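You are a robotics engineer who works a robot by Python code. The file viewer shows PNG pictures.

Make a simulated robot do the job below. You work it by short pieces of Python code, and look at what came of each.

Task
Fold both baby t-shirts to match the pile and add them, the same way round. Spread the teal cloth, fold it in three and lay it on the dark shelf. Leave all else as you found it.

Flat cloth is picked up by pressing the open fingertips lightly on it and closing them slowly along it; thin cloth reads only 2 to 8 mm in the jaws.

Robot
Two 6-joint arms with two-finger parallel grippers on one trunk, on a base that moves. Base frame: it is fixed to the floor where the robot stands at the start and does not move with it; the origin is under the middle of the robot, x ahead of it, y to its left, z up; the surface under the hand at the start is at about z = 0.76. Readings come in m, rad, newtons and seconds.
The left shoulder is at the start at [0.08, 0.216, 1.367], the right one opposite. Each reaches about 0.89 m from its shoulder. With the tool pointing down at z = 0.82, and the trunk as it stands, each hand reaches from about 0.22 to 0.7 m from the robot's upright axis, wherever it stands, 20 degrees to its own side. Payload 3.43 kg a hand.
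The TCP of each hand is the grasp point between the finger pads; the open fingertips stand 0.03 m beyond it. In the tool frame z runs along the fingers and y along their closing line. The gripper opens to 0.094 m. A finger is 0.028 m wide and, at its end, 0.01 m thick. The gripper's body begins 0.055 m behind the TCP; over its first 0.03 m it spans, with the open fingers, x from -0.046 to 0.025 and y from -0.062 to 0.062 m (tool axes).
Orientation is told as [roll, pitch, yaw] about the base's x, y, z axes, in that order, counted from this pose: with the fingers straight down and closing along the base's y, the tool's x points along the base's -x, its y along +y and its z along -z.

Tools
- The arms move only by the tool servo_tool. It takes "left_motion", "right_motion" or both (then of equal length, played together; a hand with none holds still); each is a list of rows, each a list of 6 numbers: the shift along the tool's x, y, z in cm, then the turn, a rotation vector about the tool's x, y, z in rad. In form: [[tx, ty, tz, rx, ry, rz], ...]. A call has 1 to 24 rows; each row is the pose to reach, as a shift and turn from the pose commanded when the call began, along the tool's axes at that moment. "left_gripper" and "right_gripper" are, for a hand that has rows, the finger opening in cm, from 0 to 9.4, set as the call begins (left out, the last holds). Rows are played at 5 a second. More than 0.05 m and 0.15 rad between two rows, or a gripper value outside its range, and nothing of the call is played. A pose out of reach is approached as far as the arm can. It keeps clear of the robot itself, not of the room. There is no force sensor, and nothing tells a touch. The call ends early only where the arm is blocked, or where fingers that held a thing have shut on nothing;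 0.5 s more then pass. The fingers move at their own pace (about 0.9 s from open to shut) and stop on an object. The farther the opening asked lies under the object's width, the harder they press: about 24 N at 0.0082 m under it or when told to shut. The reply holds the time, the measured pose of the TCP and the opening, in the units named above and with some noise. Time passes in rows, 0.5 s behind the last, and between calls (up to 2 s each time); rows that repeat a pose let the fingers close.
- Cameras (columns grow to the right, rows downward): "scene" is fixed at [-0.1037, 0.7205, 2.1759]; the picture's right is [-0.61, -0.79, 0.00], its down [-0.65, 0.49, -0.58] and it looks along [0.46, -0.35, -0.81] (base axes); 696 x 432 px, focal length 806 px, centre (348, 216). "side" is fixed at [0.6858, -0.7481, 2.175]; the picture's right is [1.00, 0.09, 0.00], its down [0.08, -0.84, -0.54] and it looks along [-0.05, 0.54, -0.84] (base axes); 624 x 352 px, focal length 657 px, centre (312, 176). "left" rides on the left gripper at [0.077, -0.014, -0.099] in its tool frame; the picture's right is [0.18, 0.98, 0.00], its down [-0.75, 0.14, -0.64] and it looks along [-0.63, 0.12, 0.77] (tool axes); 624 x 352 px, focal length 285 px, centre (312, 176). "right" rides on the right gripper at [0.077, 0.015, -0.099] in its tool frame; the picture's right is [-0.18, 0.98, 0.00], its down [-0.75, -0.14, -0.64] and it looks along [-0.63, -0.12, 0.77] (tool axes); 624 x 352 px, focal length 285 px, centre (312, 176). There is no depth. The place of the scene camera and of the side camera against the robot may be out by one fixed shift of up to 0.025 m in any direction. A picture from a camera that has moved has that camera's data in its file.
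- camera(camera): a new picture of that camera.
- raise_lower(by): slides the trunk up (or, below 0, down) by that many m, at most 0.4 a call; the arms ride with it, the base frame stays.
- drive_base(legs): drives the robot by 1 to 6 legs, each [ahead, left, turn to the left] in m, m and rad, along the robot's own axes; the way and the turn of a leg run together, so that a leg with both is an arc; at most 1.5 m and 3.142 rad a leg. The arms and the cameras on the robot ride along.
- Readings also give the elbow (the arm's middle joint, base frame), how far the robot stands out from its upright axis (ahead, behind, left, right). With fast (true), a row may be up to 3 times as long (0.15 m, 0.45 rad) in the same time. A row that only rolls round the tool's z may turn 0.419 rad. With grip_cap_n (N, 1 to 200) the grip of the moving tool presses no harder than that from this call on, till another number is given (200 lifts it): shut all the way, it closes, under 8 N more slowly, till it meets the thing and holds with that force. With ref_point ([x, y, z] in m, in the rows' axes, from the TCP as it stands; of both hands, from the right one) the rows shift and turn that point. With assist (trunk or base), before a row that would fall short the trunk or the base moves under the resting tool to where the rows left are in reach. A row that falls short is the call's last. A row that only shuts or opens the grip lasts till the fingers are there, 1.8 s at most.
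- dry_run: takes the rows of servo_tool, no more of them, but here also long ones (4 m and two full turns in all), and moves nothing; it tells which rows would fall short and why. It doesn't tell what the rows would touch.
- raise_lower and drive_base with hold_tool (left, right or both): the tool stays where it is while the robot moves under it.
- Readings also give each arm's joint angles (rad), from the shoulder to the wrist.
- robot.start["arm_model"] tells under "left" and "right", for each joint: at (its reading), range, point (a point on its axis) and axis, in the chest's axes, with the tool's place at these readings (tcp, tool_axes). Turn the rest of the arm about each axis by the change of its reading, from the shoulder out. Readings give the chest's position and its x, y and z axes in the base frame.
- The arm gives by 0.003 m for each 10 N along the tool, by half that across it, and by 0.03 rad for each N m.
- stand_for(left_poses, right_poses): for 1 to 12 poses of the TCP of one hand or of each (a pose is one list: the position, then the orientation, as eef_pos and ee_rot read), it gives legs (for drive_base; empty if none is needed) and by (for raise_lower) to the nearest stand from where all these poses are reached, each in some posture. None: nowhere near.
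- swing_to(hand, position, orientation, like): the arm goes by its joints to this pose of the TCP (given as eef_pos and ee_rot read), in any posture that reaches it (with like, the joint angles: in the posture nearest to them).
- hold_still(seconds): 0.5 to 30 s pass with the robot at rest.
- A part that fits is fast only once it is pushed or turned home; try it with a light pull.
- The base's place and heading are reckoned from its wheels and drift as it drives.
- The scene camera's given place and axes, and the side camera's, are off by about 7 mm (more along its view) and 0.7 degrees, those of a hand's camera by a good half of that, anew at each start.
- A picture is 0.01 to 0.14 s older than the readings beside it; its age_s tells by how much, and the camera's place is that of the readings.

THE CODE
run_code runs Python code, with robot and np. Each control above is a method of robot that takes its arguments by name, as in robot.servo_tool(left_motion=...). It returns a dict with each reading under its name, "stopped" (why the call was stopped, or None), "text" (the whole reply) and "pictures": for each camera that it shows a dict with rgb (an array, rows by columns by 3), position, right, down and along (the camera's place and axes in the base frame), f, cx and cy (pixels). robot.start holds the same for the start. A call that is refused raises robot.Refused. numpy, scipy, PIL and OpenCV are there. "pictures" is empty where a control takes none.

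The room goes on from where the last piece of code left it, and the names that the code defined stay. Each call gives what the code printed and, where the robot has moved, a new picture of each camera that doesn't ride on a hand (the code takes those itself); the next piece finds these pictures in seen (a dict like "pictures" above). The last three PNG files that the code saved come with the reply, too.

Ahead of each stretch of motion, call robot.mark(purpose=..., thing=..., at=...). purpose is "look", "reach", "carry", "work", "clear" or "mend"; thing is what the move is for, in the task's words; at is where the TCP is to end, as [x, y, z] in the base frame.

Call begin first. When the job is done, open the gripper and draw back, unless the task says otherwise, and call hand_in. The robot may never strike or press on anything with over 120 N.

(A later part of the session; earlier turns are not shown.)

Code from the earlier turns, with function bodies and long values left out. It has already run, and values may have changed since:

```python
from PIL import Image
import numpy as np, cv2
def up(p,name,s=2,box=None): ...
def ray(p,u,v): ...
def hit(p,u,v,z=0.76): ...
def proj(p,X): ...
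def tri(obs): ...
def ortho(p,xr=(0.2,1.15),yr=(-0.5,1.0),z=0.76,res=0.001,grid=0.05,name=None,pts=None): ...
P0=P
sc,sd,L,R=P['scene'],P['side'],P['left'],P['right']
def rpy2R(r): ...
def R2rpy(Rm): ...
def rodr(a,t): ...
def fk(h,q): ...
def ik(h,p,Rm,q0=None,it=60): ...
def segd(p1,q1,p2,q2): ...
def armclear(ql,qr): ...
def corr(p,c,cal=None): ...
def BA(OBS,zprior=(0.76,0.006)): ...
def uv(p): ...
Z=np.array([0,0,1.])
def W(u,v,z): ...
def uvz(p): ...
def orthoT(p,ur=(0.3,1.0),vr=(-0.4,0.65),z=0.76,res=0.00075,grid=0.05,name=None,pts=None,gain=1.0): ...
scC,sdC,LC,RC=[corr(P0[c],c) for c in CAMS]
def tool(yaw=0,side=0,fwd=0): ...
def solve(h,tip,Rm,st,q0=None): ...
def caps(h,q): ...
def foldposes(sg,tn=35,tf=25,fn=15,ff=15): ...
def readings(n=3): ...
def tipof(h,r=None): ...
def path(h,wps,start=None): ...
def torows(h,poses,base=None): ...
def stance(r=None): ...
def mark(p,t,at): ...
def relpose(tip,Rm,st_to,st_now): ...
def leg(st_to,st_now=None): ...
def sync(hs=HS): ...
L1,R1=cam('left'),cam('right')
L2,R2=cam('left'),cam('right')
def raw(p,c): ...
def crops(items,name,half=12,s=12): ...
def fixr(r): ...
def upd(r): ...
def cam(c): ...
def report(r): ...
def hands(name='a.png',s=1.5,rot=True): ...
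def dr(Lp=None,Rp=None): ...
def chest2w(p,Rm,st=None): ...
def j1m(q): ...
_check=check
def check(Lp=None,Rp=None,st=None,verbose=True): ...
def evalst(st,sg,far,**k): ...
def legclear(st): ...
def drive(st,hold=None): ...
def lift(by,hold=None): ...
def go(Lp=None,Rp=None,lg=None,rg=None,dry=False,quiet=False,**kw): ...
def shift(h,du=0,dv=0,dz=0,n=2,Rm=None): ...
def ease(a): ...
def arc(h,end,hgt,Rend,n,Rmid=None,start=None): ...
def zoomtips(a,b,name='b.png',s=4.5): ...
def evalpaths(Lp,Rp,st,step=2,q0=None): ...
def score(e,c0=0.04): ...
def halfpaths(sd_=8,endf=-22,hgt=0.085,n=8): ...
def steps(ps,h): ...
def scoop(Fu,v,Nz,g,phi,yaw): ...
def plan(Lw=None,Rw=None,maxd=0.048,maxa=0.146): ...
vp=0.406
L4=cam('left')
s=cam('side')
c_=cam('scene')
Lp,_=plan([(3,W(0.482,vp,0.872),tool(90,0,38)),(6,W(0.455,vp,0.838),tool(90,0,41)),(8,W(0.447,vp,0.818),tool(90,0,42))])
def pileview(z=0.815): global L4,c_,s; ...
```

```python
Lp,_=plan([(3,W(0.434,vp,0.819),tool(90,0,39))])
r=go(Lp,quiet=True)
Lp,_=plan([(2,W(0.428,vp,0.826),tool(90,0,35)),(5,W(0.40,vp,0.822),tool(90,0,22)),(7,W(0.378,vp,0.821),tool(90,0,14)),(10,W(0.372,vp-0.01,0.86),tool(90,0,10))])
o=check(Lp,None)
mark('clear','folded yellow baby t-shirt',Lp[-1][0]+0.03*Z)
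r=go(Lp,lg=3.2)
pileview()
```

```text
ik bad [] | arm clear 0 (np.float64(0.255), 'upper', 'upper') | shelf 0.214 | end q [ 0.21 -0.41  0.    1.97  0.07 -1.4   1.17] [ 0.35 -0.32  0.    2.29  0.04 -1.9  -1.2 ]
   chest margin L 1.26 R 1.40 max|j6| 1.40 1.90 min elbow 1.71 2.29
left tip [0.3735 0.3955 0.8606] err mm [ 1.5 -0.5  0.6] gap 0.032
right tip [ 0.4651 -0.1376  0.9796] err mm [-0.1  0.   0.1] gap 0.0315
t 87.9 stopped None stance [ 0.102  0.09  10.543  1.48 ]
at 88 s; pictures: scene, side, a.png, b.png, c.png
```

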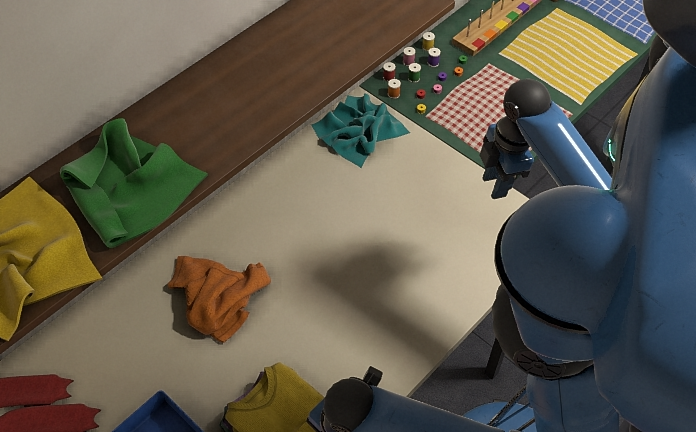

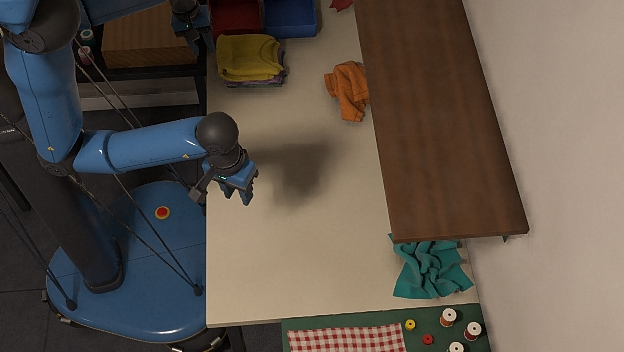

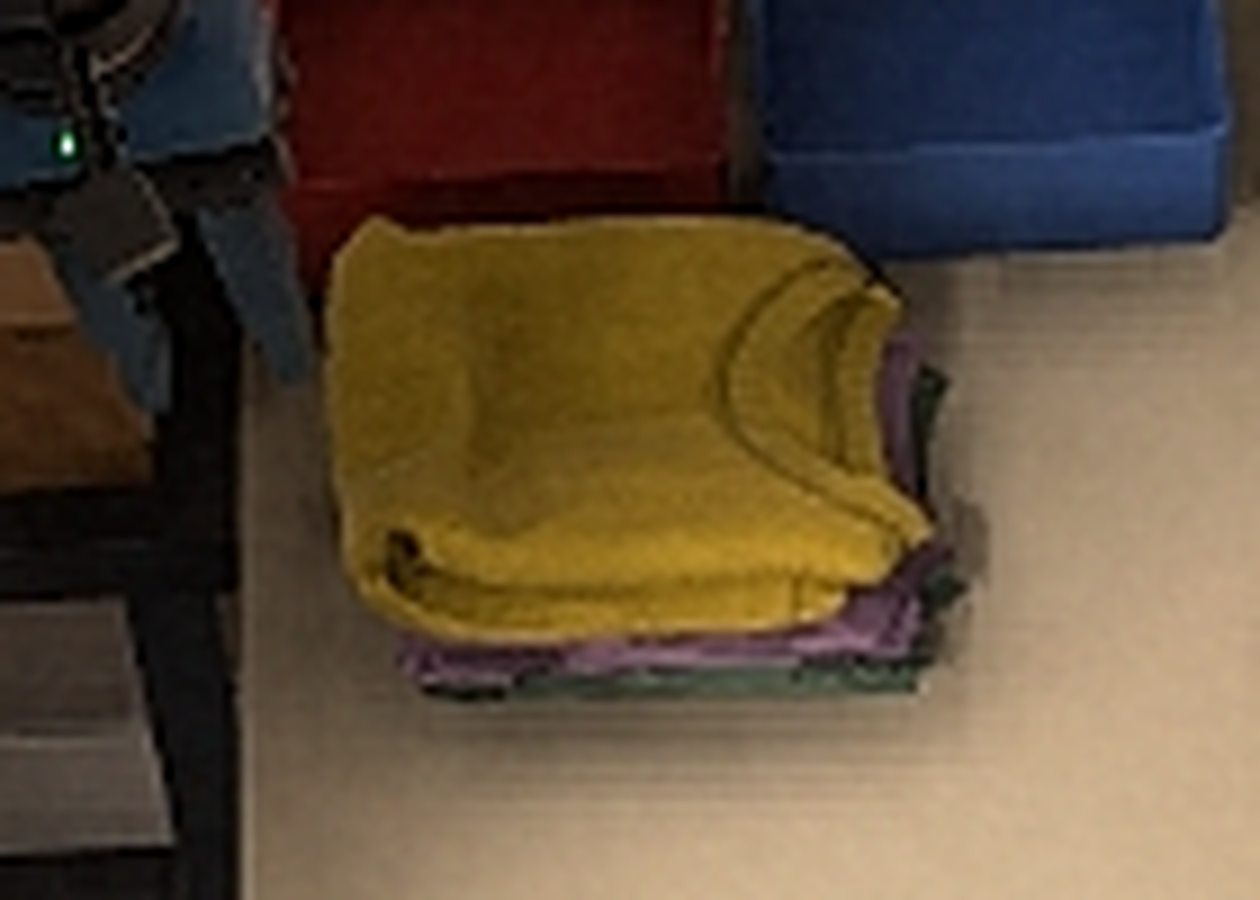

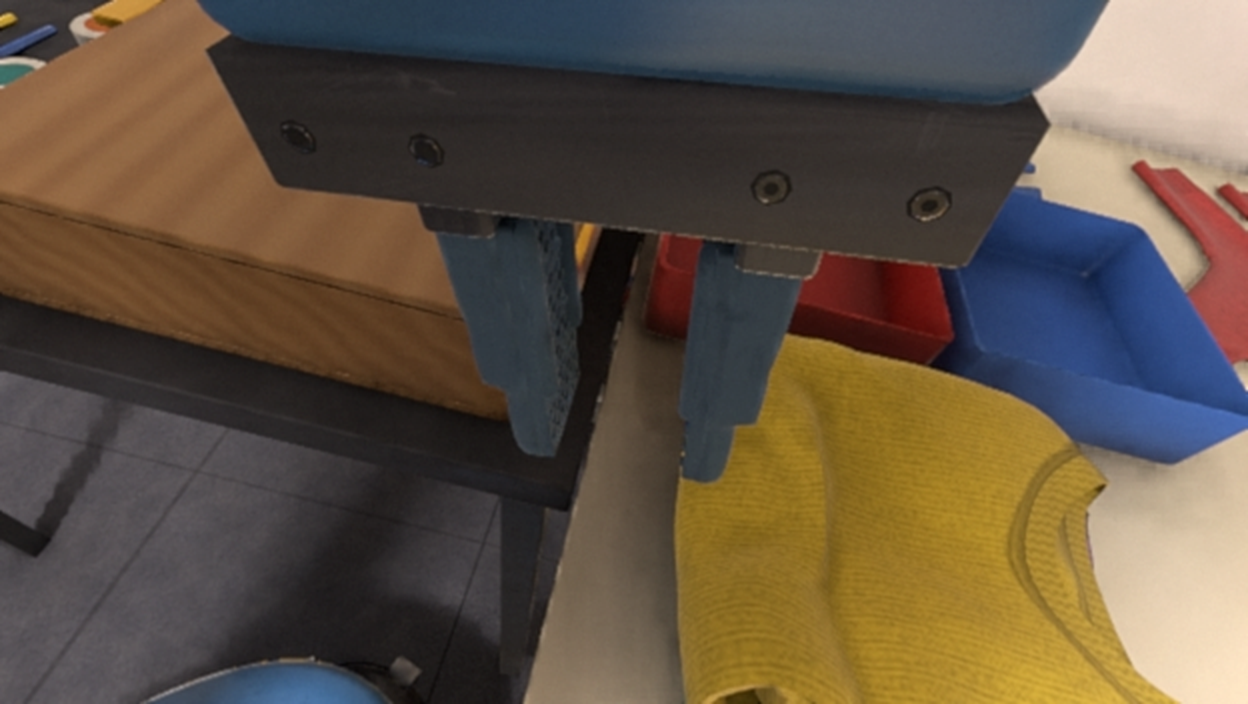

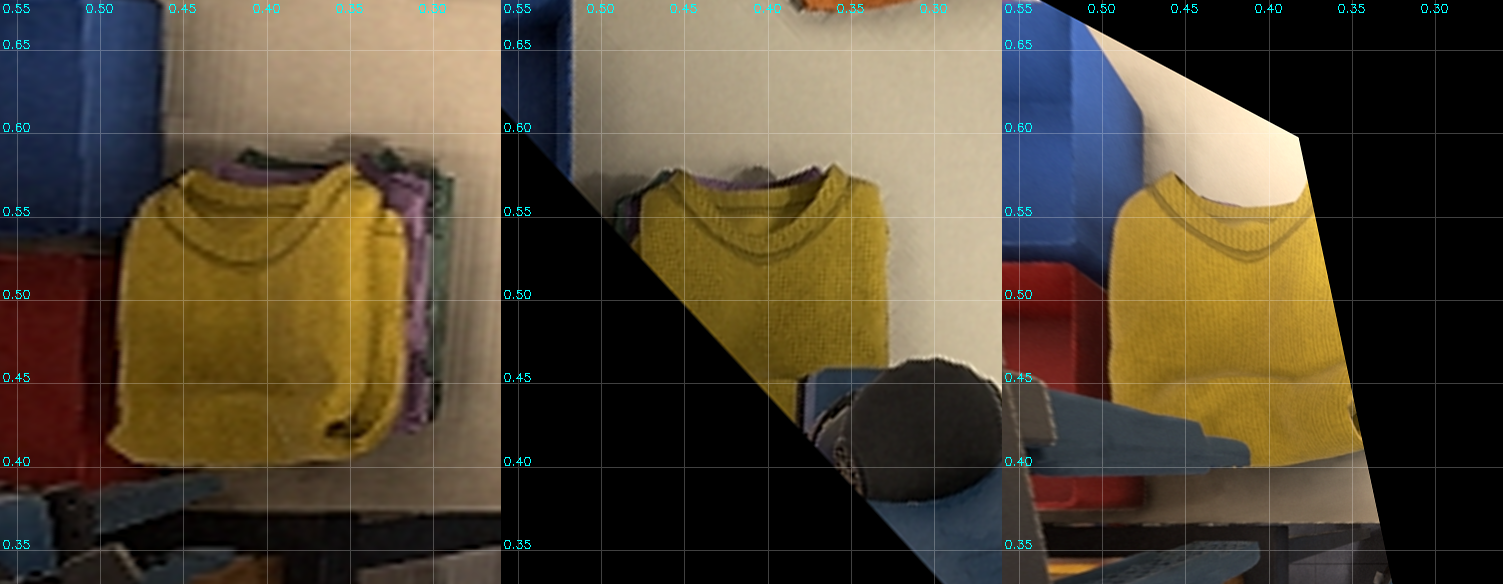

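```python
sync()
Lp,_=plan([(3,W(0.418,0.365,0.856),tool(75,0,6)),(6,W(0.432,0.358,0.812),tool(70,0,2)),(9,W(0.436,0.356,0.86),tool(62,0,2))])
o=check(Lp,None)
mark('work','folded yellow baby t-shirt, pat the fold flat',W(0.432,0.358,0.842))
r=go(Lp,lg=1.8,quiet=True)
Lp,_=plan([(10,W(0.655,0.29,0.92),tool(0,0,0))])
o=check(Lp,None)
mark('reach','orange baby t-shirt',W(0.655,0.29,0.95))
r=go(Lp,lg=9.4)
L5=cam('left');s=cam('side');c_=cam('scene')
up(np.clip(L5['rgb'][::-1,::-1]*1.4,0,255).astype(np.uint8),'a.png',4,(130,100,500,352))
up(np.clip(s['rgb']*1.5,0,255).astype(np.uint8),'b.png',8,(200,10,400,130))
up(np.clip(P0['scene']['rgb']*1.3,0,255).astype(np.uint8),'c.png',11,(160,245,280,350))
```

```text
ik bad [] | arm clear 0 (np.float64(0.28), 'upper', 'upper') | shelf 0.214 | end q [-0.05 -0.18  0.    1.8   0.   -1.58  0.94] [ 0.35 -0.32  0.    2.29  0.04 -1.9  -1.2 ]
   chest margin L 1.00 R 1.40 max|j6| 1.58 1.90 min elbow 1.64 2.29
ik bad [] | arm clear 0 (np.float64(0.299), 'upper', 'upper') | shelf 0.046 | end q [-0.24  0.46  0.    1.17  0.   -1.63  0.05] [ 0.35 -0.32  0.    2.29  0.04 -1.9  -1.2 ]
   chest margin L 0.63 R 1.40 max|j6| 1.67 1.90 min elbow 1.17 2.29
left tip [0.6546 0.2897 0.9194] err mm [-0.4 -0.3 -0.6] gap 0.0938
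right tip [ 0.4652 -0.1377  0.9795] err mm [ 0.1 -0.1 -0.1] gap 0.0315
t 93.0 stopped None stance [ 0.102  0.09  10.548  1.48 ]
at 93 s; pictures: scene, side, a.png, b.png, c.png
```

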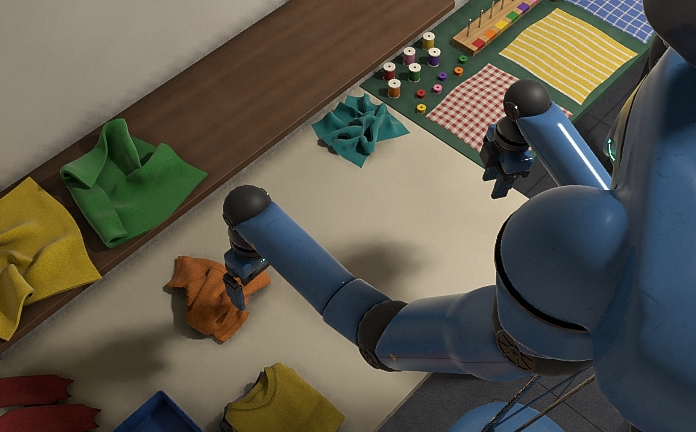

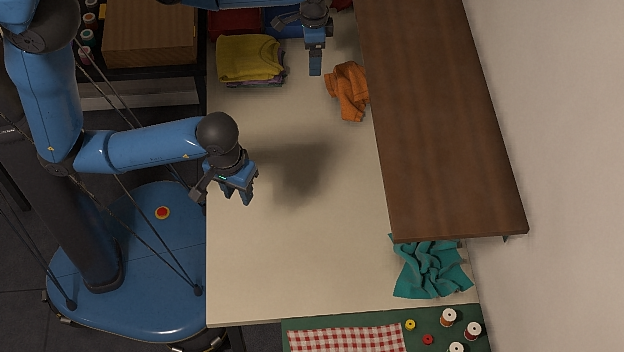

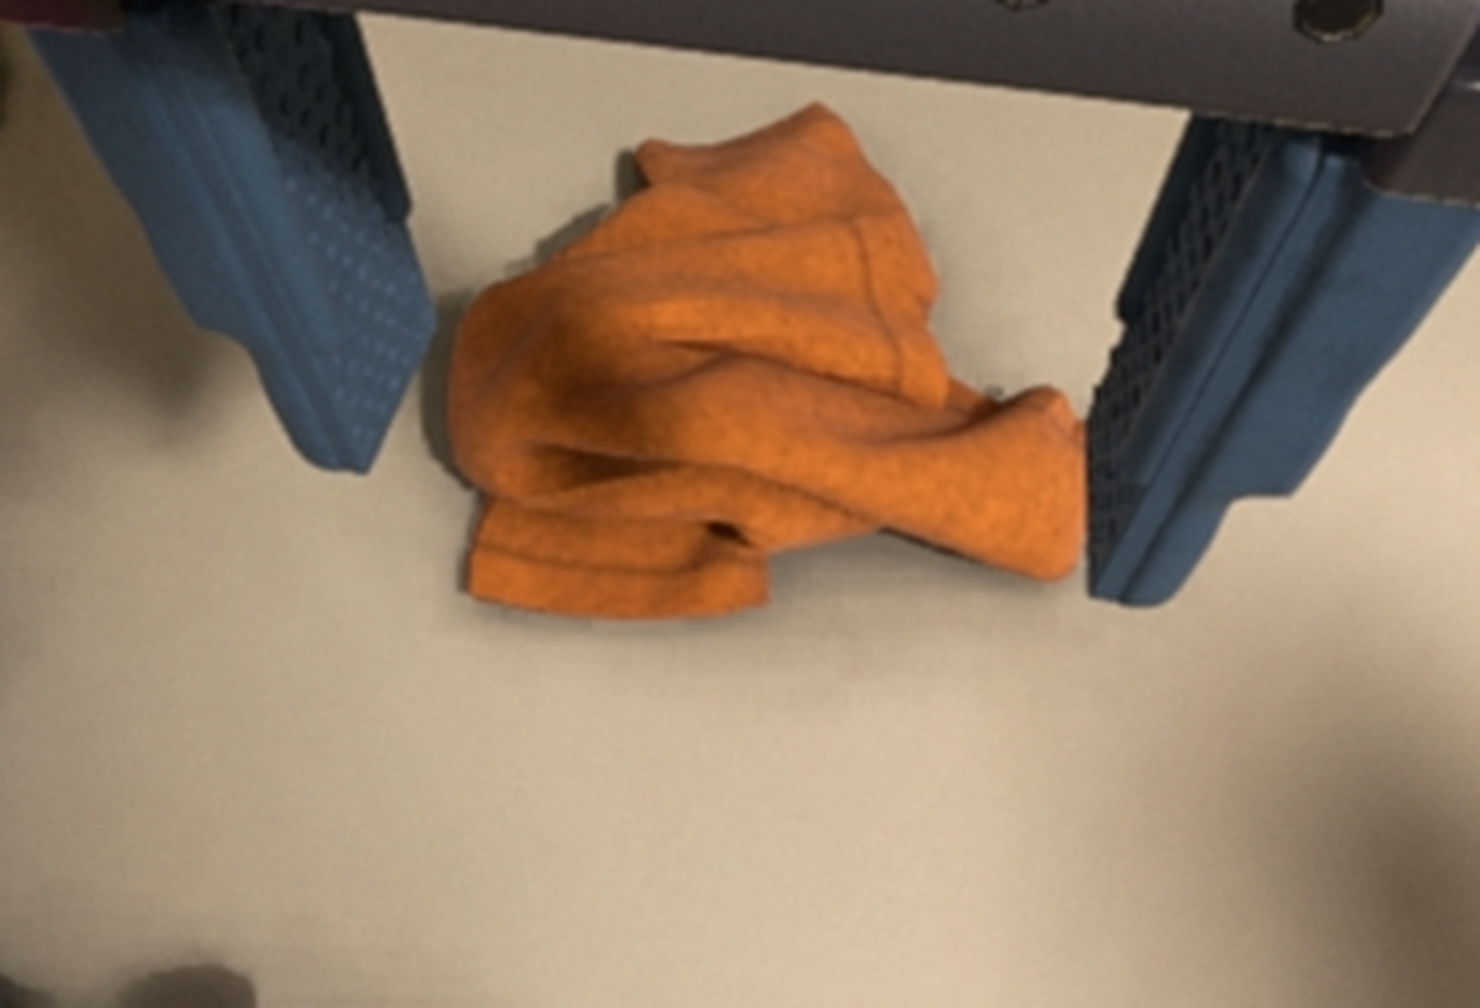

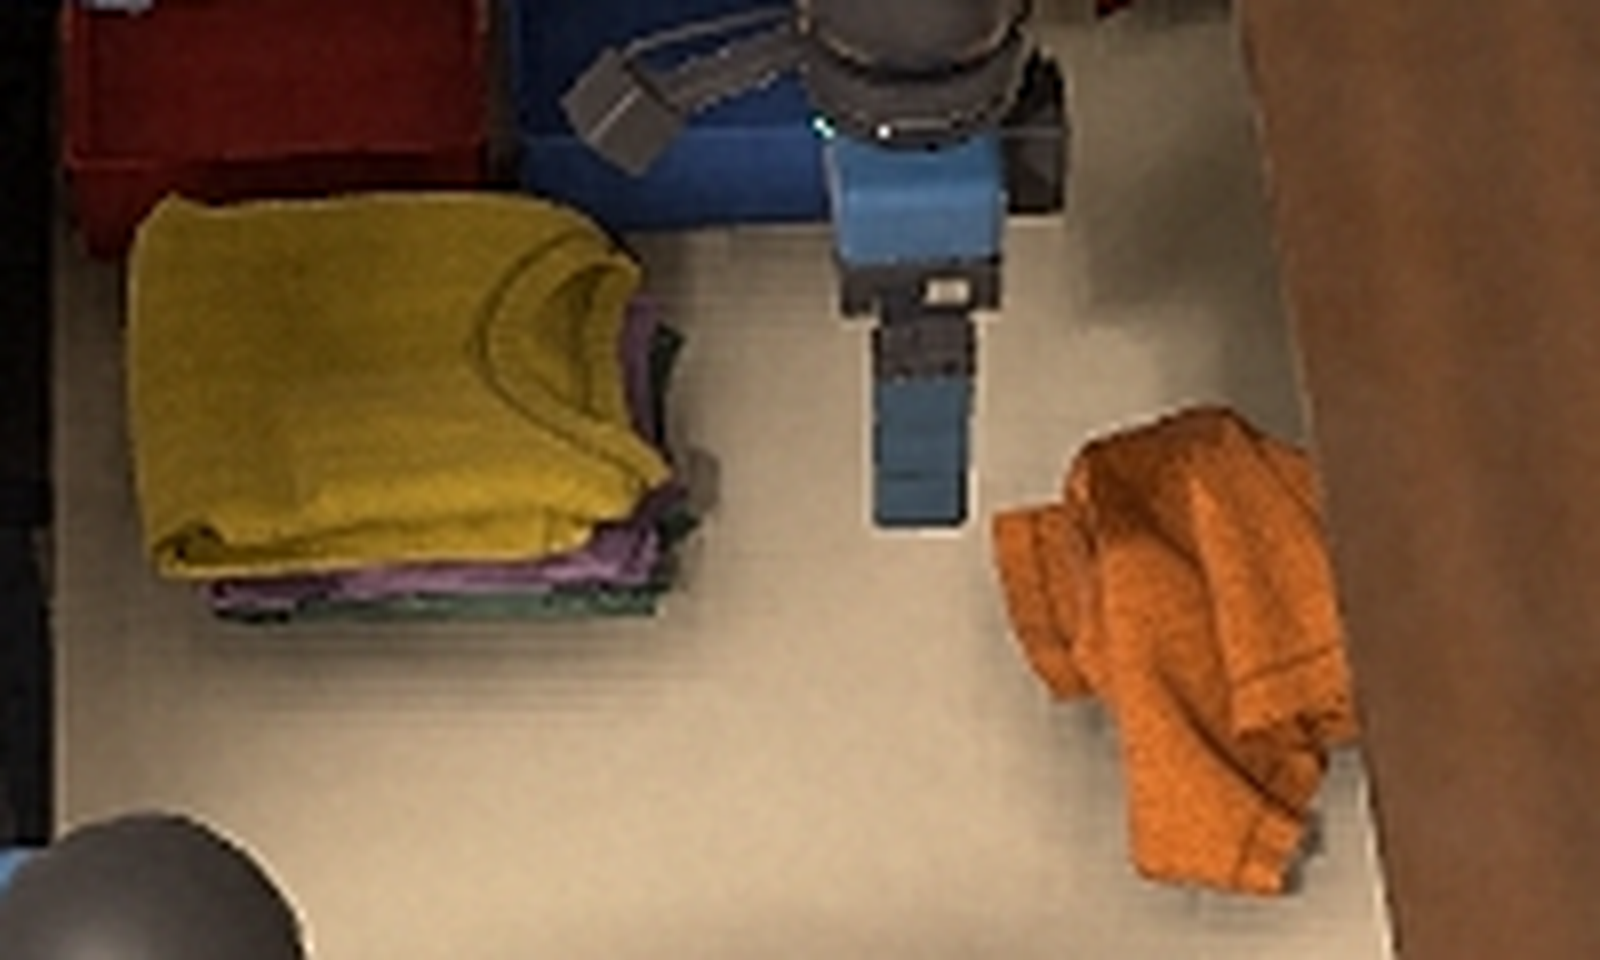

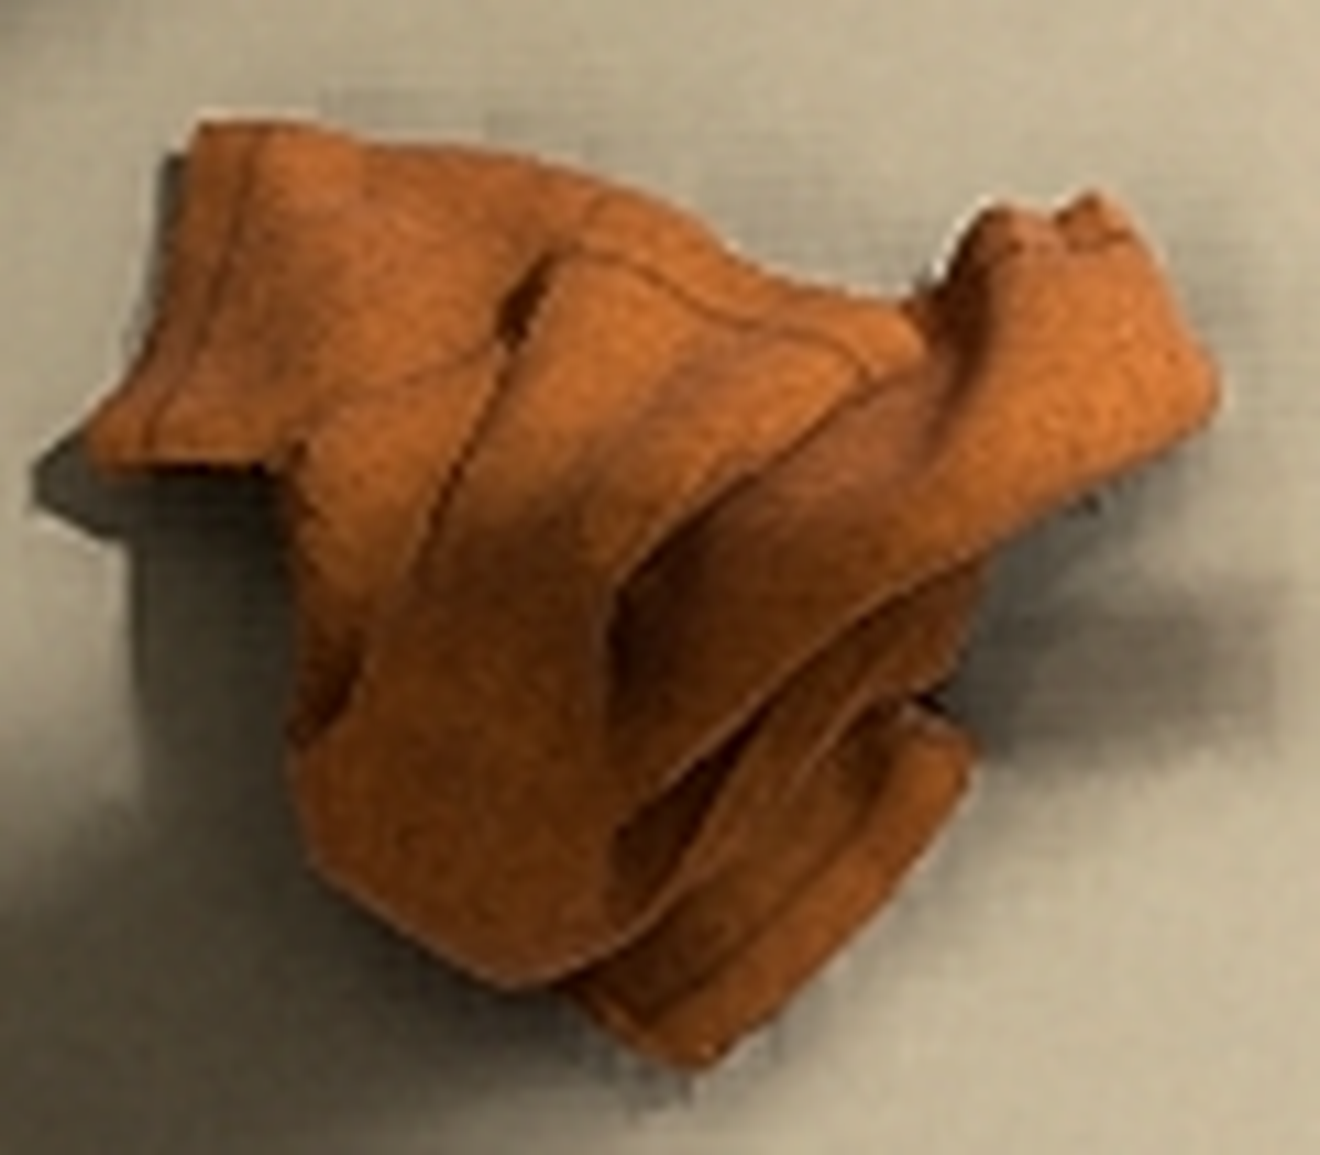

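```python
R5=cam('right')
up(np.clip(R5['rgb'][::-1,::-1]*1.1,0,255).astype(np.uint8),'a.png',2)
ims=[]
for p in (L,L1,L2,R1):
    c=proj(corr(p,'left') if p is L else p,W(0.78,0.28,0.78));print(c)
up(np.clip(L['rgb'][::-1,::-1]*1.5,0,255).astype(np.uint8),'b.png',7,(135,100,320,240))
up(np.clip(sd['rgb']*1.5,0,255).astype(np.uint8),'c.png',16,(315,55,380,130))
for nm,ob in {'nearSleeveR':[(scC,160+975/11,245+750/11),(sdC,200+1060/8,10+700/8),(L5,624-(130+768/4),352-(100+600/4))],
 'nearSleeveL':[(scC,160+700/11,245+1070/11),(sdC,200+995/8,10+512/8),(L5,624-(130+470/4),352-(100+598/4))],
 'farSleeveR':[(scC,160+198/11,245+122/11),(L5,624-(130+818/4),352-(100+102/4))],
 'farSleeveL':[(scC,160+85/11,245+440/11),(L5,624-(130+642/4),352-(100+142/4))],
 'hemNear':[(scC,160+1095/11,245+192/11),(sdC,200+1283/8,10+892/8)]}.items():
    X,r_=tri(ob);print(nm,uvz(X),r_)
```

```text
[388.13342915 186.36494374]
[415.5566227  221.58522949]
[419.50285906 223.58381701]
[599.47304304 306.15674372]
nearSleeveR [0.7119 0.2865 0.7594] [0.0015 0.0015 0.0019]
nearSleeveL [0.696  0.3658 0.7673] [0.0018 0.001  0.0021]
farSleeveR [0.9119 0.2994 0.772 ] [0.0028 0.0028]
farSleeveL [0.8706 0.3593 0.7779] [0.0015 0.0015]
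hemNear [0.7774 0.1906 0.7689] [0.0021 0.0021]
at 93 s; pictures: a.png, b.png, c.png
```

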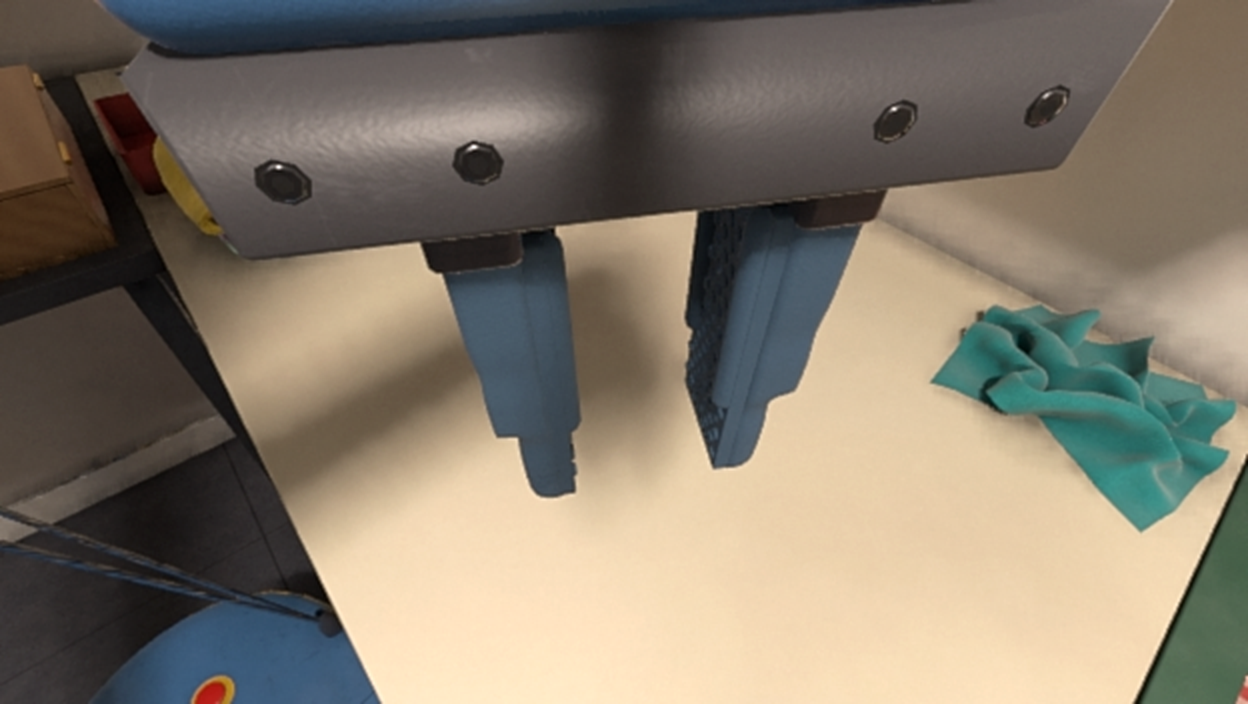

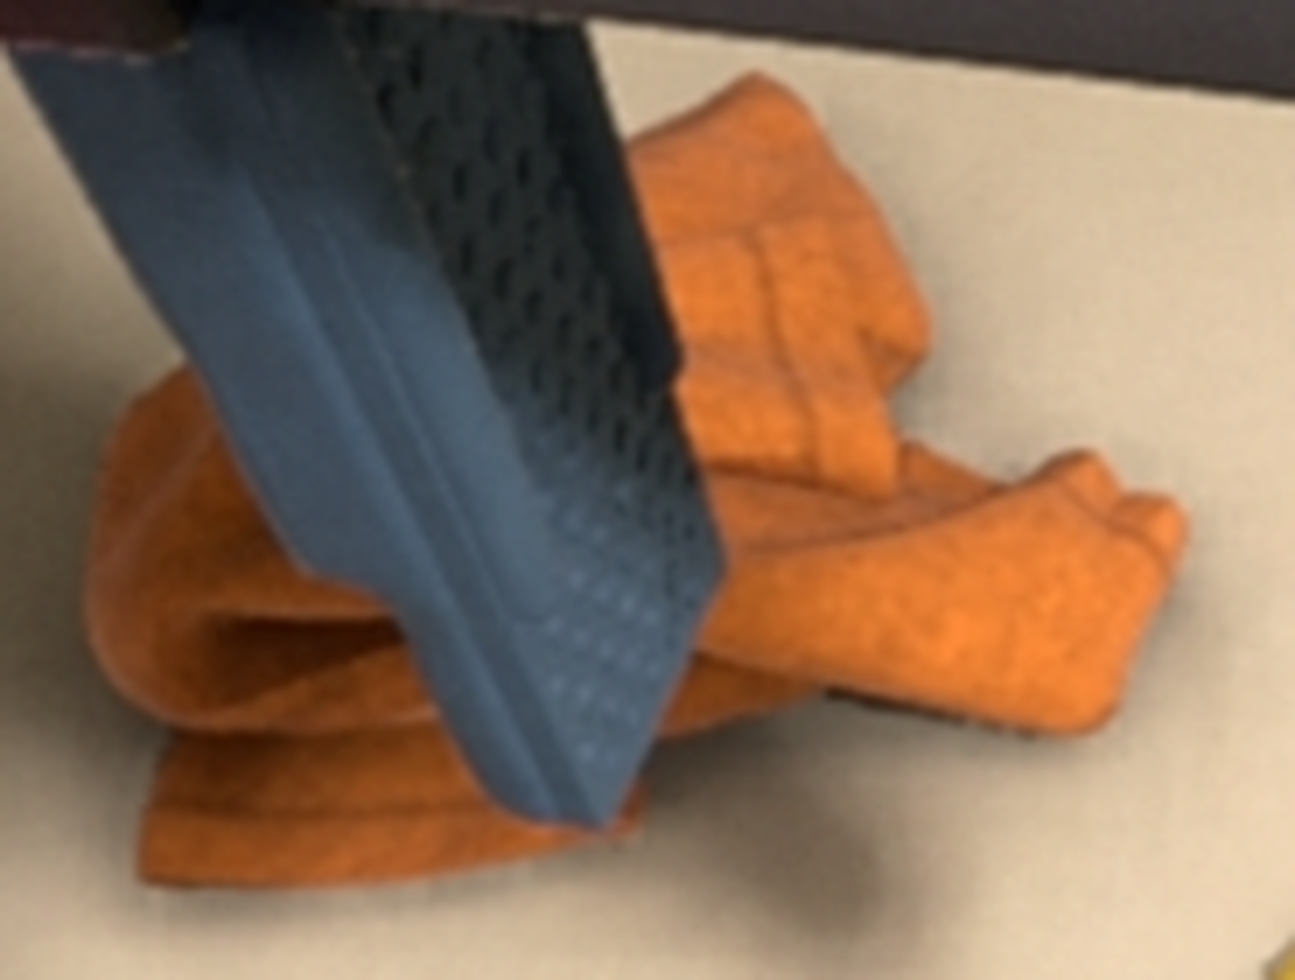

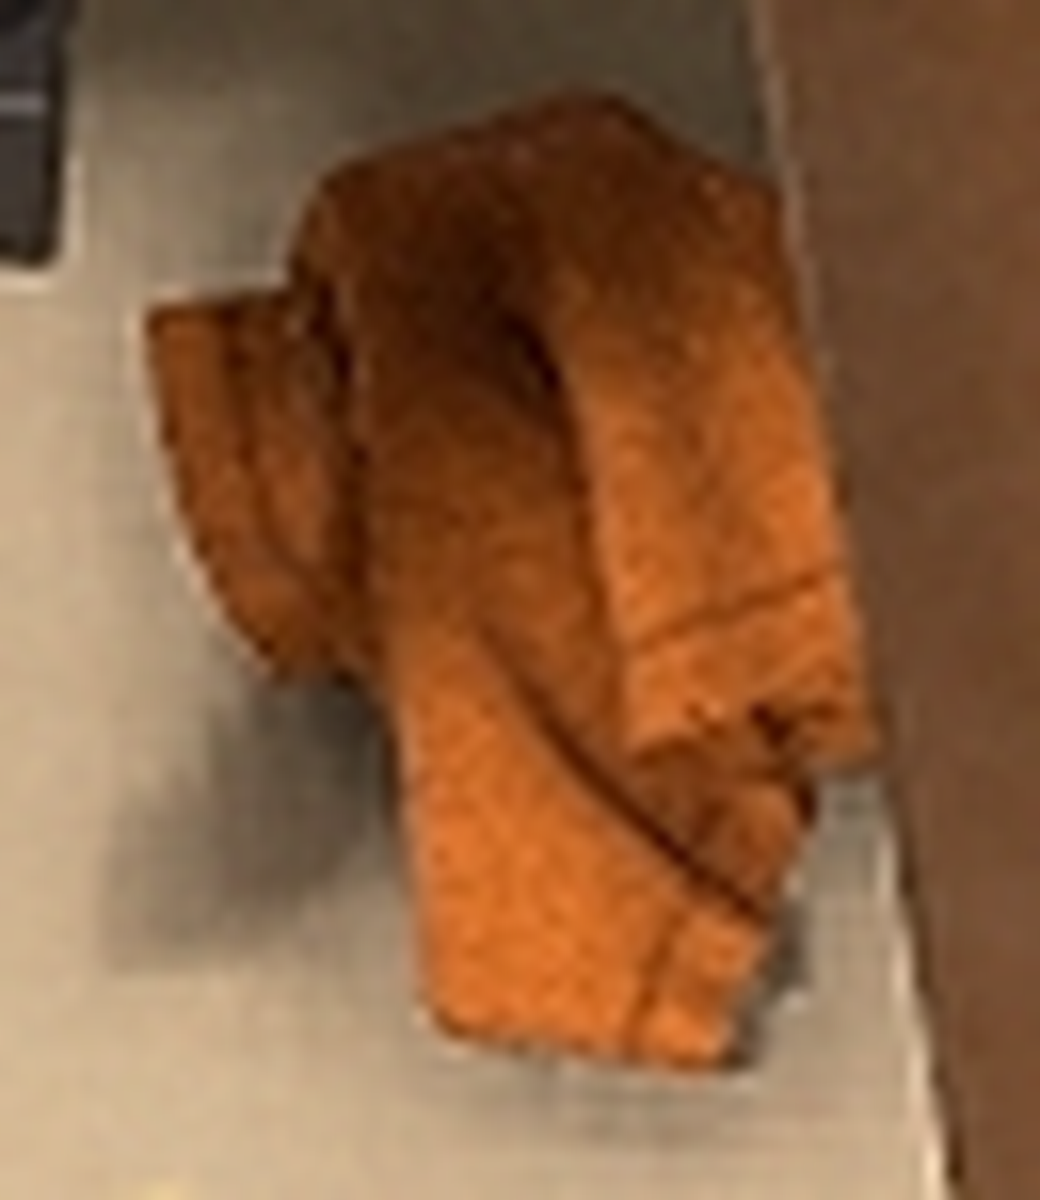

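```python
mark('reach','orange baby t-shirt, near sleeve',W(0.712,0.297,0.79))
lift(-0.125)
Lp,_=plan([(5,W(0.706,0.297,0.785),tool(0,0,2))])
o=check(Lp,None)
r=go(Lp,lg=4.2)
L5=cam('left')
up(np.clip(L5['rgb'][::-1,::-1]*1.4,0,255).astype(np.uint8),'a.png',3,(100,80,520,352))
kw=dict(ur=(0.64,0.84),vr=(0.18,0.42),z=0.763,res=0.0003,grid=0.02)
orthoT(L5,gain=1.4,name='b.png',**kw);
```

```text
left tip [0.6549 0.2895 0.7952] err mm [0. 0. 0.] gap 0.0938
right tip [ 0.4654 -0.1375  0.8555] err mm [0. 0. 0.] gap 0.0315
t 95.0 stopped None stance [ 0.102  0.09  10.543  1.355]
ik bad [] | arm clear 0 (np.float64(0.306), 'upper', 'upper') | shelf 0.066 | end q [-0.22  0.63  0.    0.85 -0.   -1.45  0.03] [ 0.35 -0.31  0.    2.29  0.04 -1.9  -1.2 ]
   chest margin L 0.61 R 1.40 max|j6| 1.62 1.90 min elbow 0.85 2.29
left tip [0.7053 0.2966 0.7843] err mm [-0.7 -0.4 -0.7] gap 0.0418
right tip [ 0.4653 -0.1375  0.8549] err mm [-0.1  0.  -0.6] gap 0.0315
t 96.5 stopped None stance [ 0.102  0.09  10.548  1.355]
at 96 s; pictures: scene, side, a.png, b.png
```

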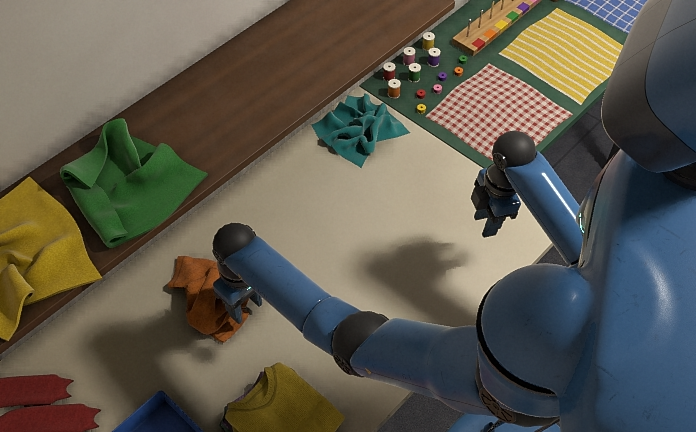

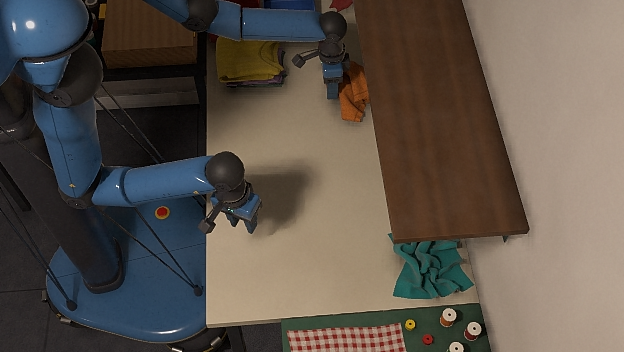

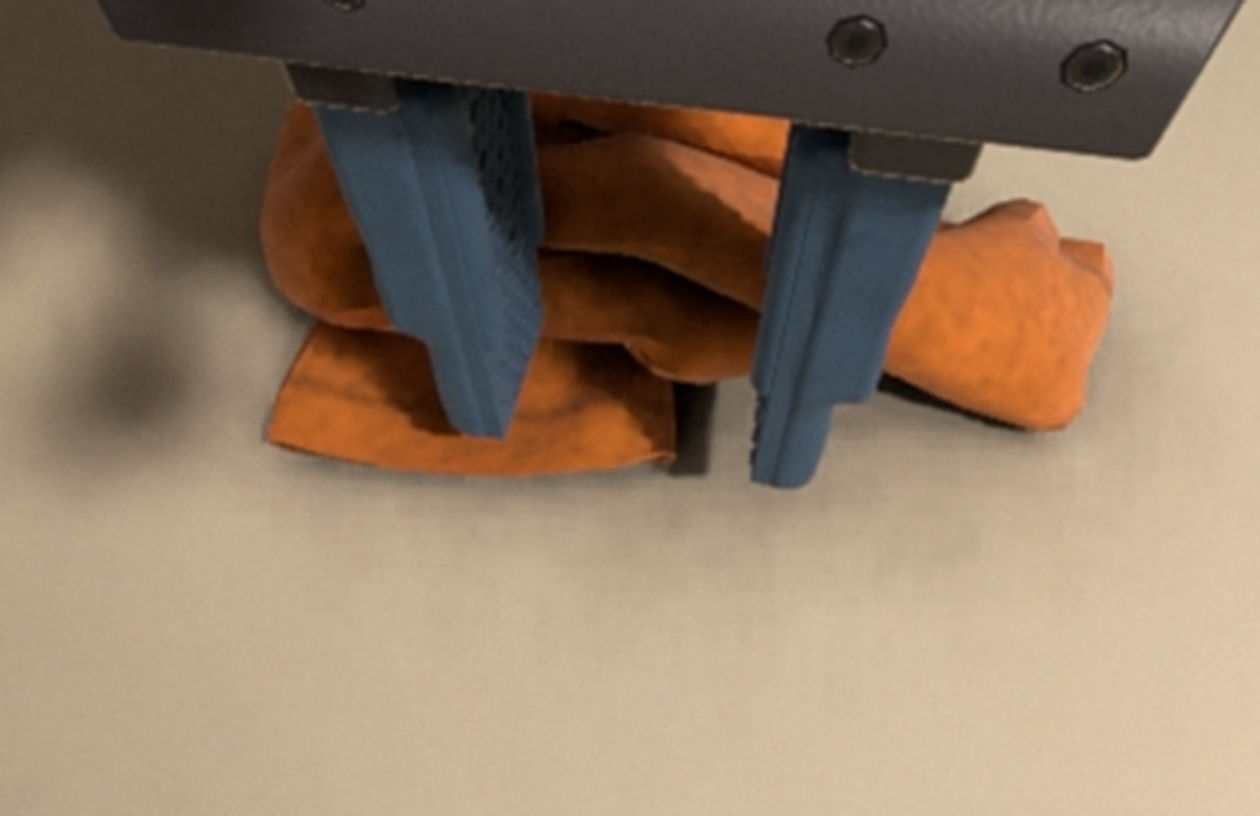

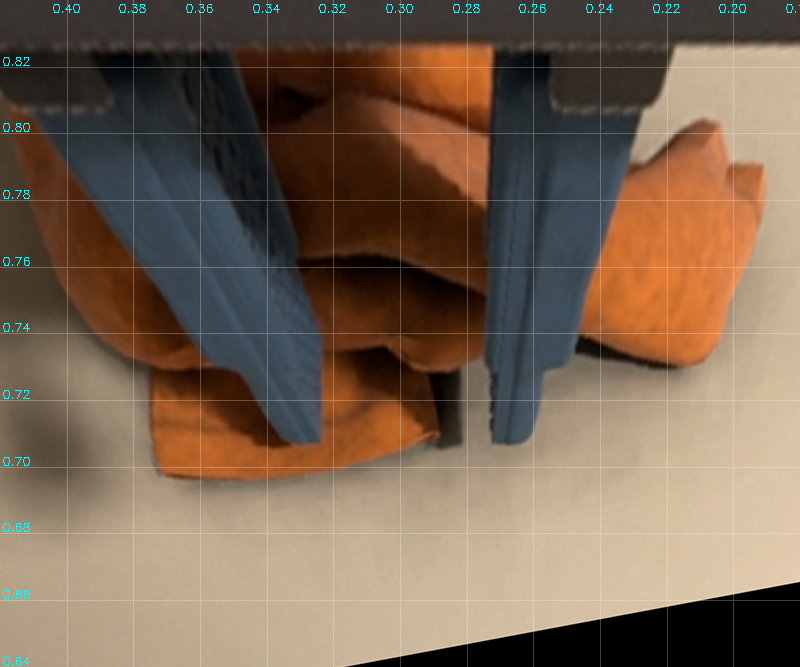

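```python
r=go(path('left',[(2,W(0.709,0.302,0.773),tool(0,0,0)),(4,W(0.710,0.303,0.760),tool(0,0,0))]))
r=go(shift('left',0,0.008,0,1),lg=2.2,quiet=True)
r=go(shift('left',0,0.006,0.0005,1),lg=0)
L5=cam('left')
up(np.clip(L5['rgb'][::-1,::-1]*1.4,0,255).astype(np.uint8),'a.png',3,(100,80,520,352))
```

```text
left tip [0.7096 0.3028 0.7624] err mm [-0.4 -0.2  2.4] gap 0.042
right tip [ 0.4646 -0.1379  0.8552] err mm [-0.8 -0.4 -0.3] gap 0.0315
t 97.7 stopped None stance [ 0.101  0.089 10.548  1.355]
left tip [0.7107 0.3156 0.7625] err mm [ 0.7 -1.4  2. ] gap 0.0047
right tip [ 0.4649 -0.1382  0.8549] err mm [-0.5 -0.7 -0.6] gap 0.0315
t 99.4 stopped None stance [ 0.102  0.089 10.525  1.355]
at 100 s; pictures: scene, side, a.png
```

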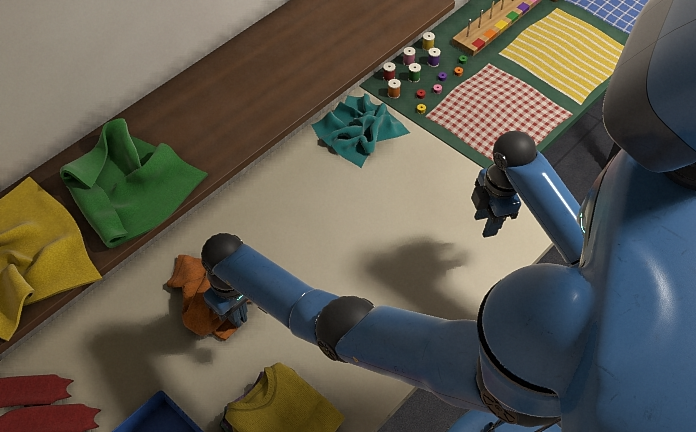

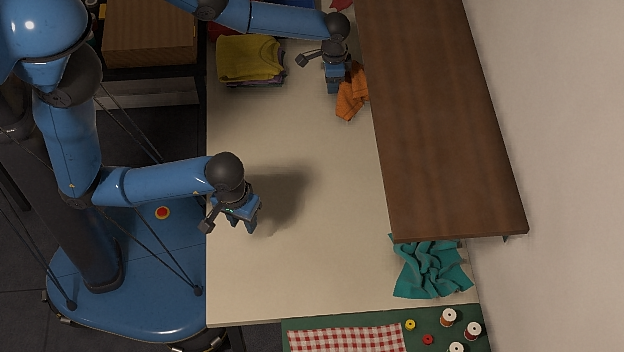

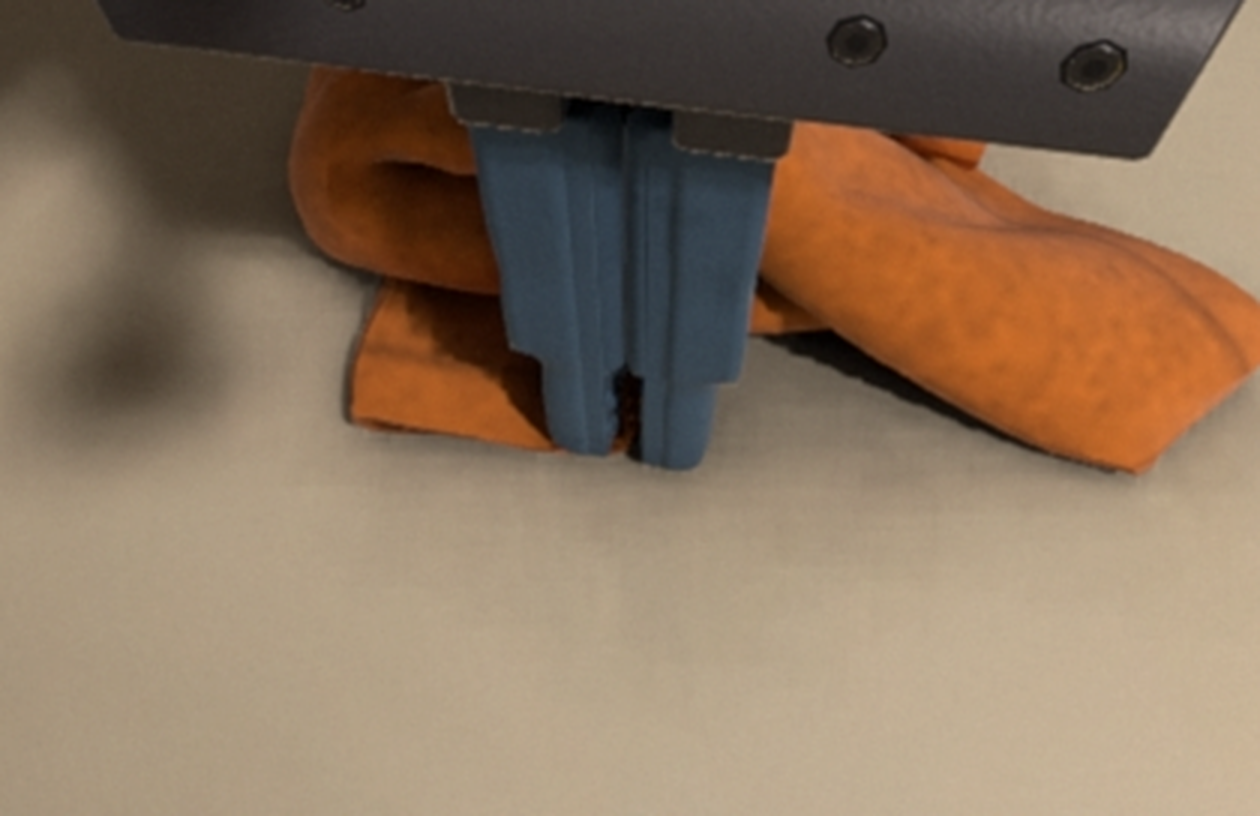

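```python
Lp,_=plan([(3,W(0.695,0.30,0.80),tool(0,0,8)),(8,W(0.64,0.21,0.92),tool(0,0,25)),(14,W(0.60,0.11,1.06),tool(0,0,40))])
o=check(Lp,None);print(len(Lp))
mark('work','orange baby t-shirt, lift and spread',W(0.58,0.11,1.23))
r=go(Lp)
lift(0.15)
s=cam('side');c_=cam('scene');R5=cam('right');L5=cam('left')
up(np.clip(s['rgb']*1.6,0,255).astype(np.uint8),'a.png',7,(230,20,390,180))
up(np.clip(c_['rgb']*1.4,0,255).astype(np.uint8),'b.png',6,(230,130,420,320))
up(np.clip(np.vstack([L5['rgb'][::-1,::-1],R5['rgb'][::-1,::-1]])*1.2,0,255).astype(np.uint8),'c.png',1.6)
```

```text
ik bad [] | arm clear 13 (np.float64(0.166), 'body', 'wrist') | shelf 0.075 | end q [-0.77  0.29  0.    2.16 -0.38 -1.82  0.37] [ 0.35 -0.31  0.    2.29  0.04 -1.9  -1.2 ]
   chest margin L 0.14 R 1.40 max|j6| 1.82 1.90 min elbow 0.71 2.29
14
left tip [0.6    0.1105 1.0603] err mm [0.  0.5 0.3] gap 0.0045
right tip [ 0.4653 -0.1376  0.8549] err mm [-0.1 -0.1 -0.6] gap 0.0315
t 102.7 stopped None stance [ 0.102  0.09  10.548  1.355]
left tip [0.5996 0.1104 1.2087] err mm [0. 0. 0.] gap 0.0045
right tip [ 0.4655 -0.1377  1.0036] err mm [0. 0. 0.] gap 0.0315
t 105.3 stopped None stance [ 0.102  0.09  10.548  1.505]
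at 107 s; pictures: scene, side, a.png, b.png, c.png
```

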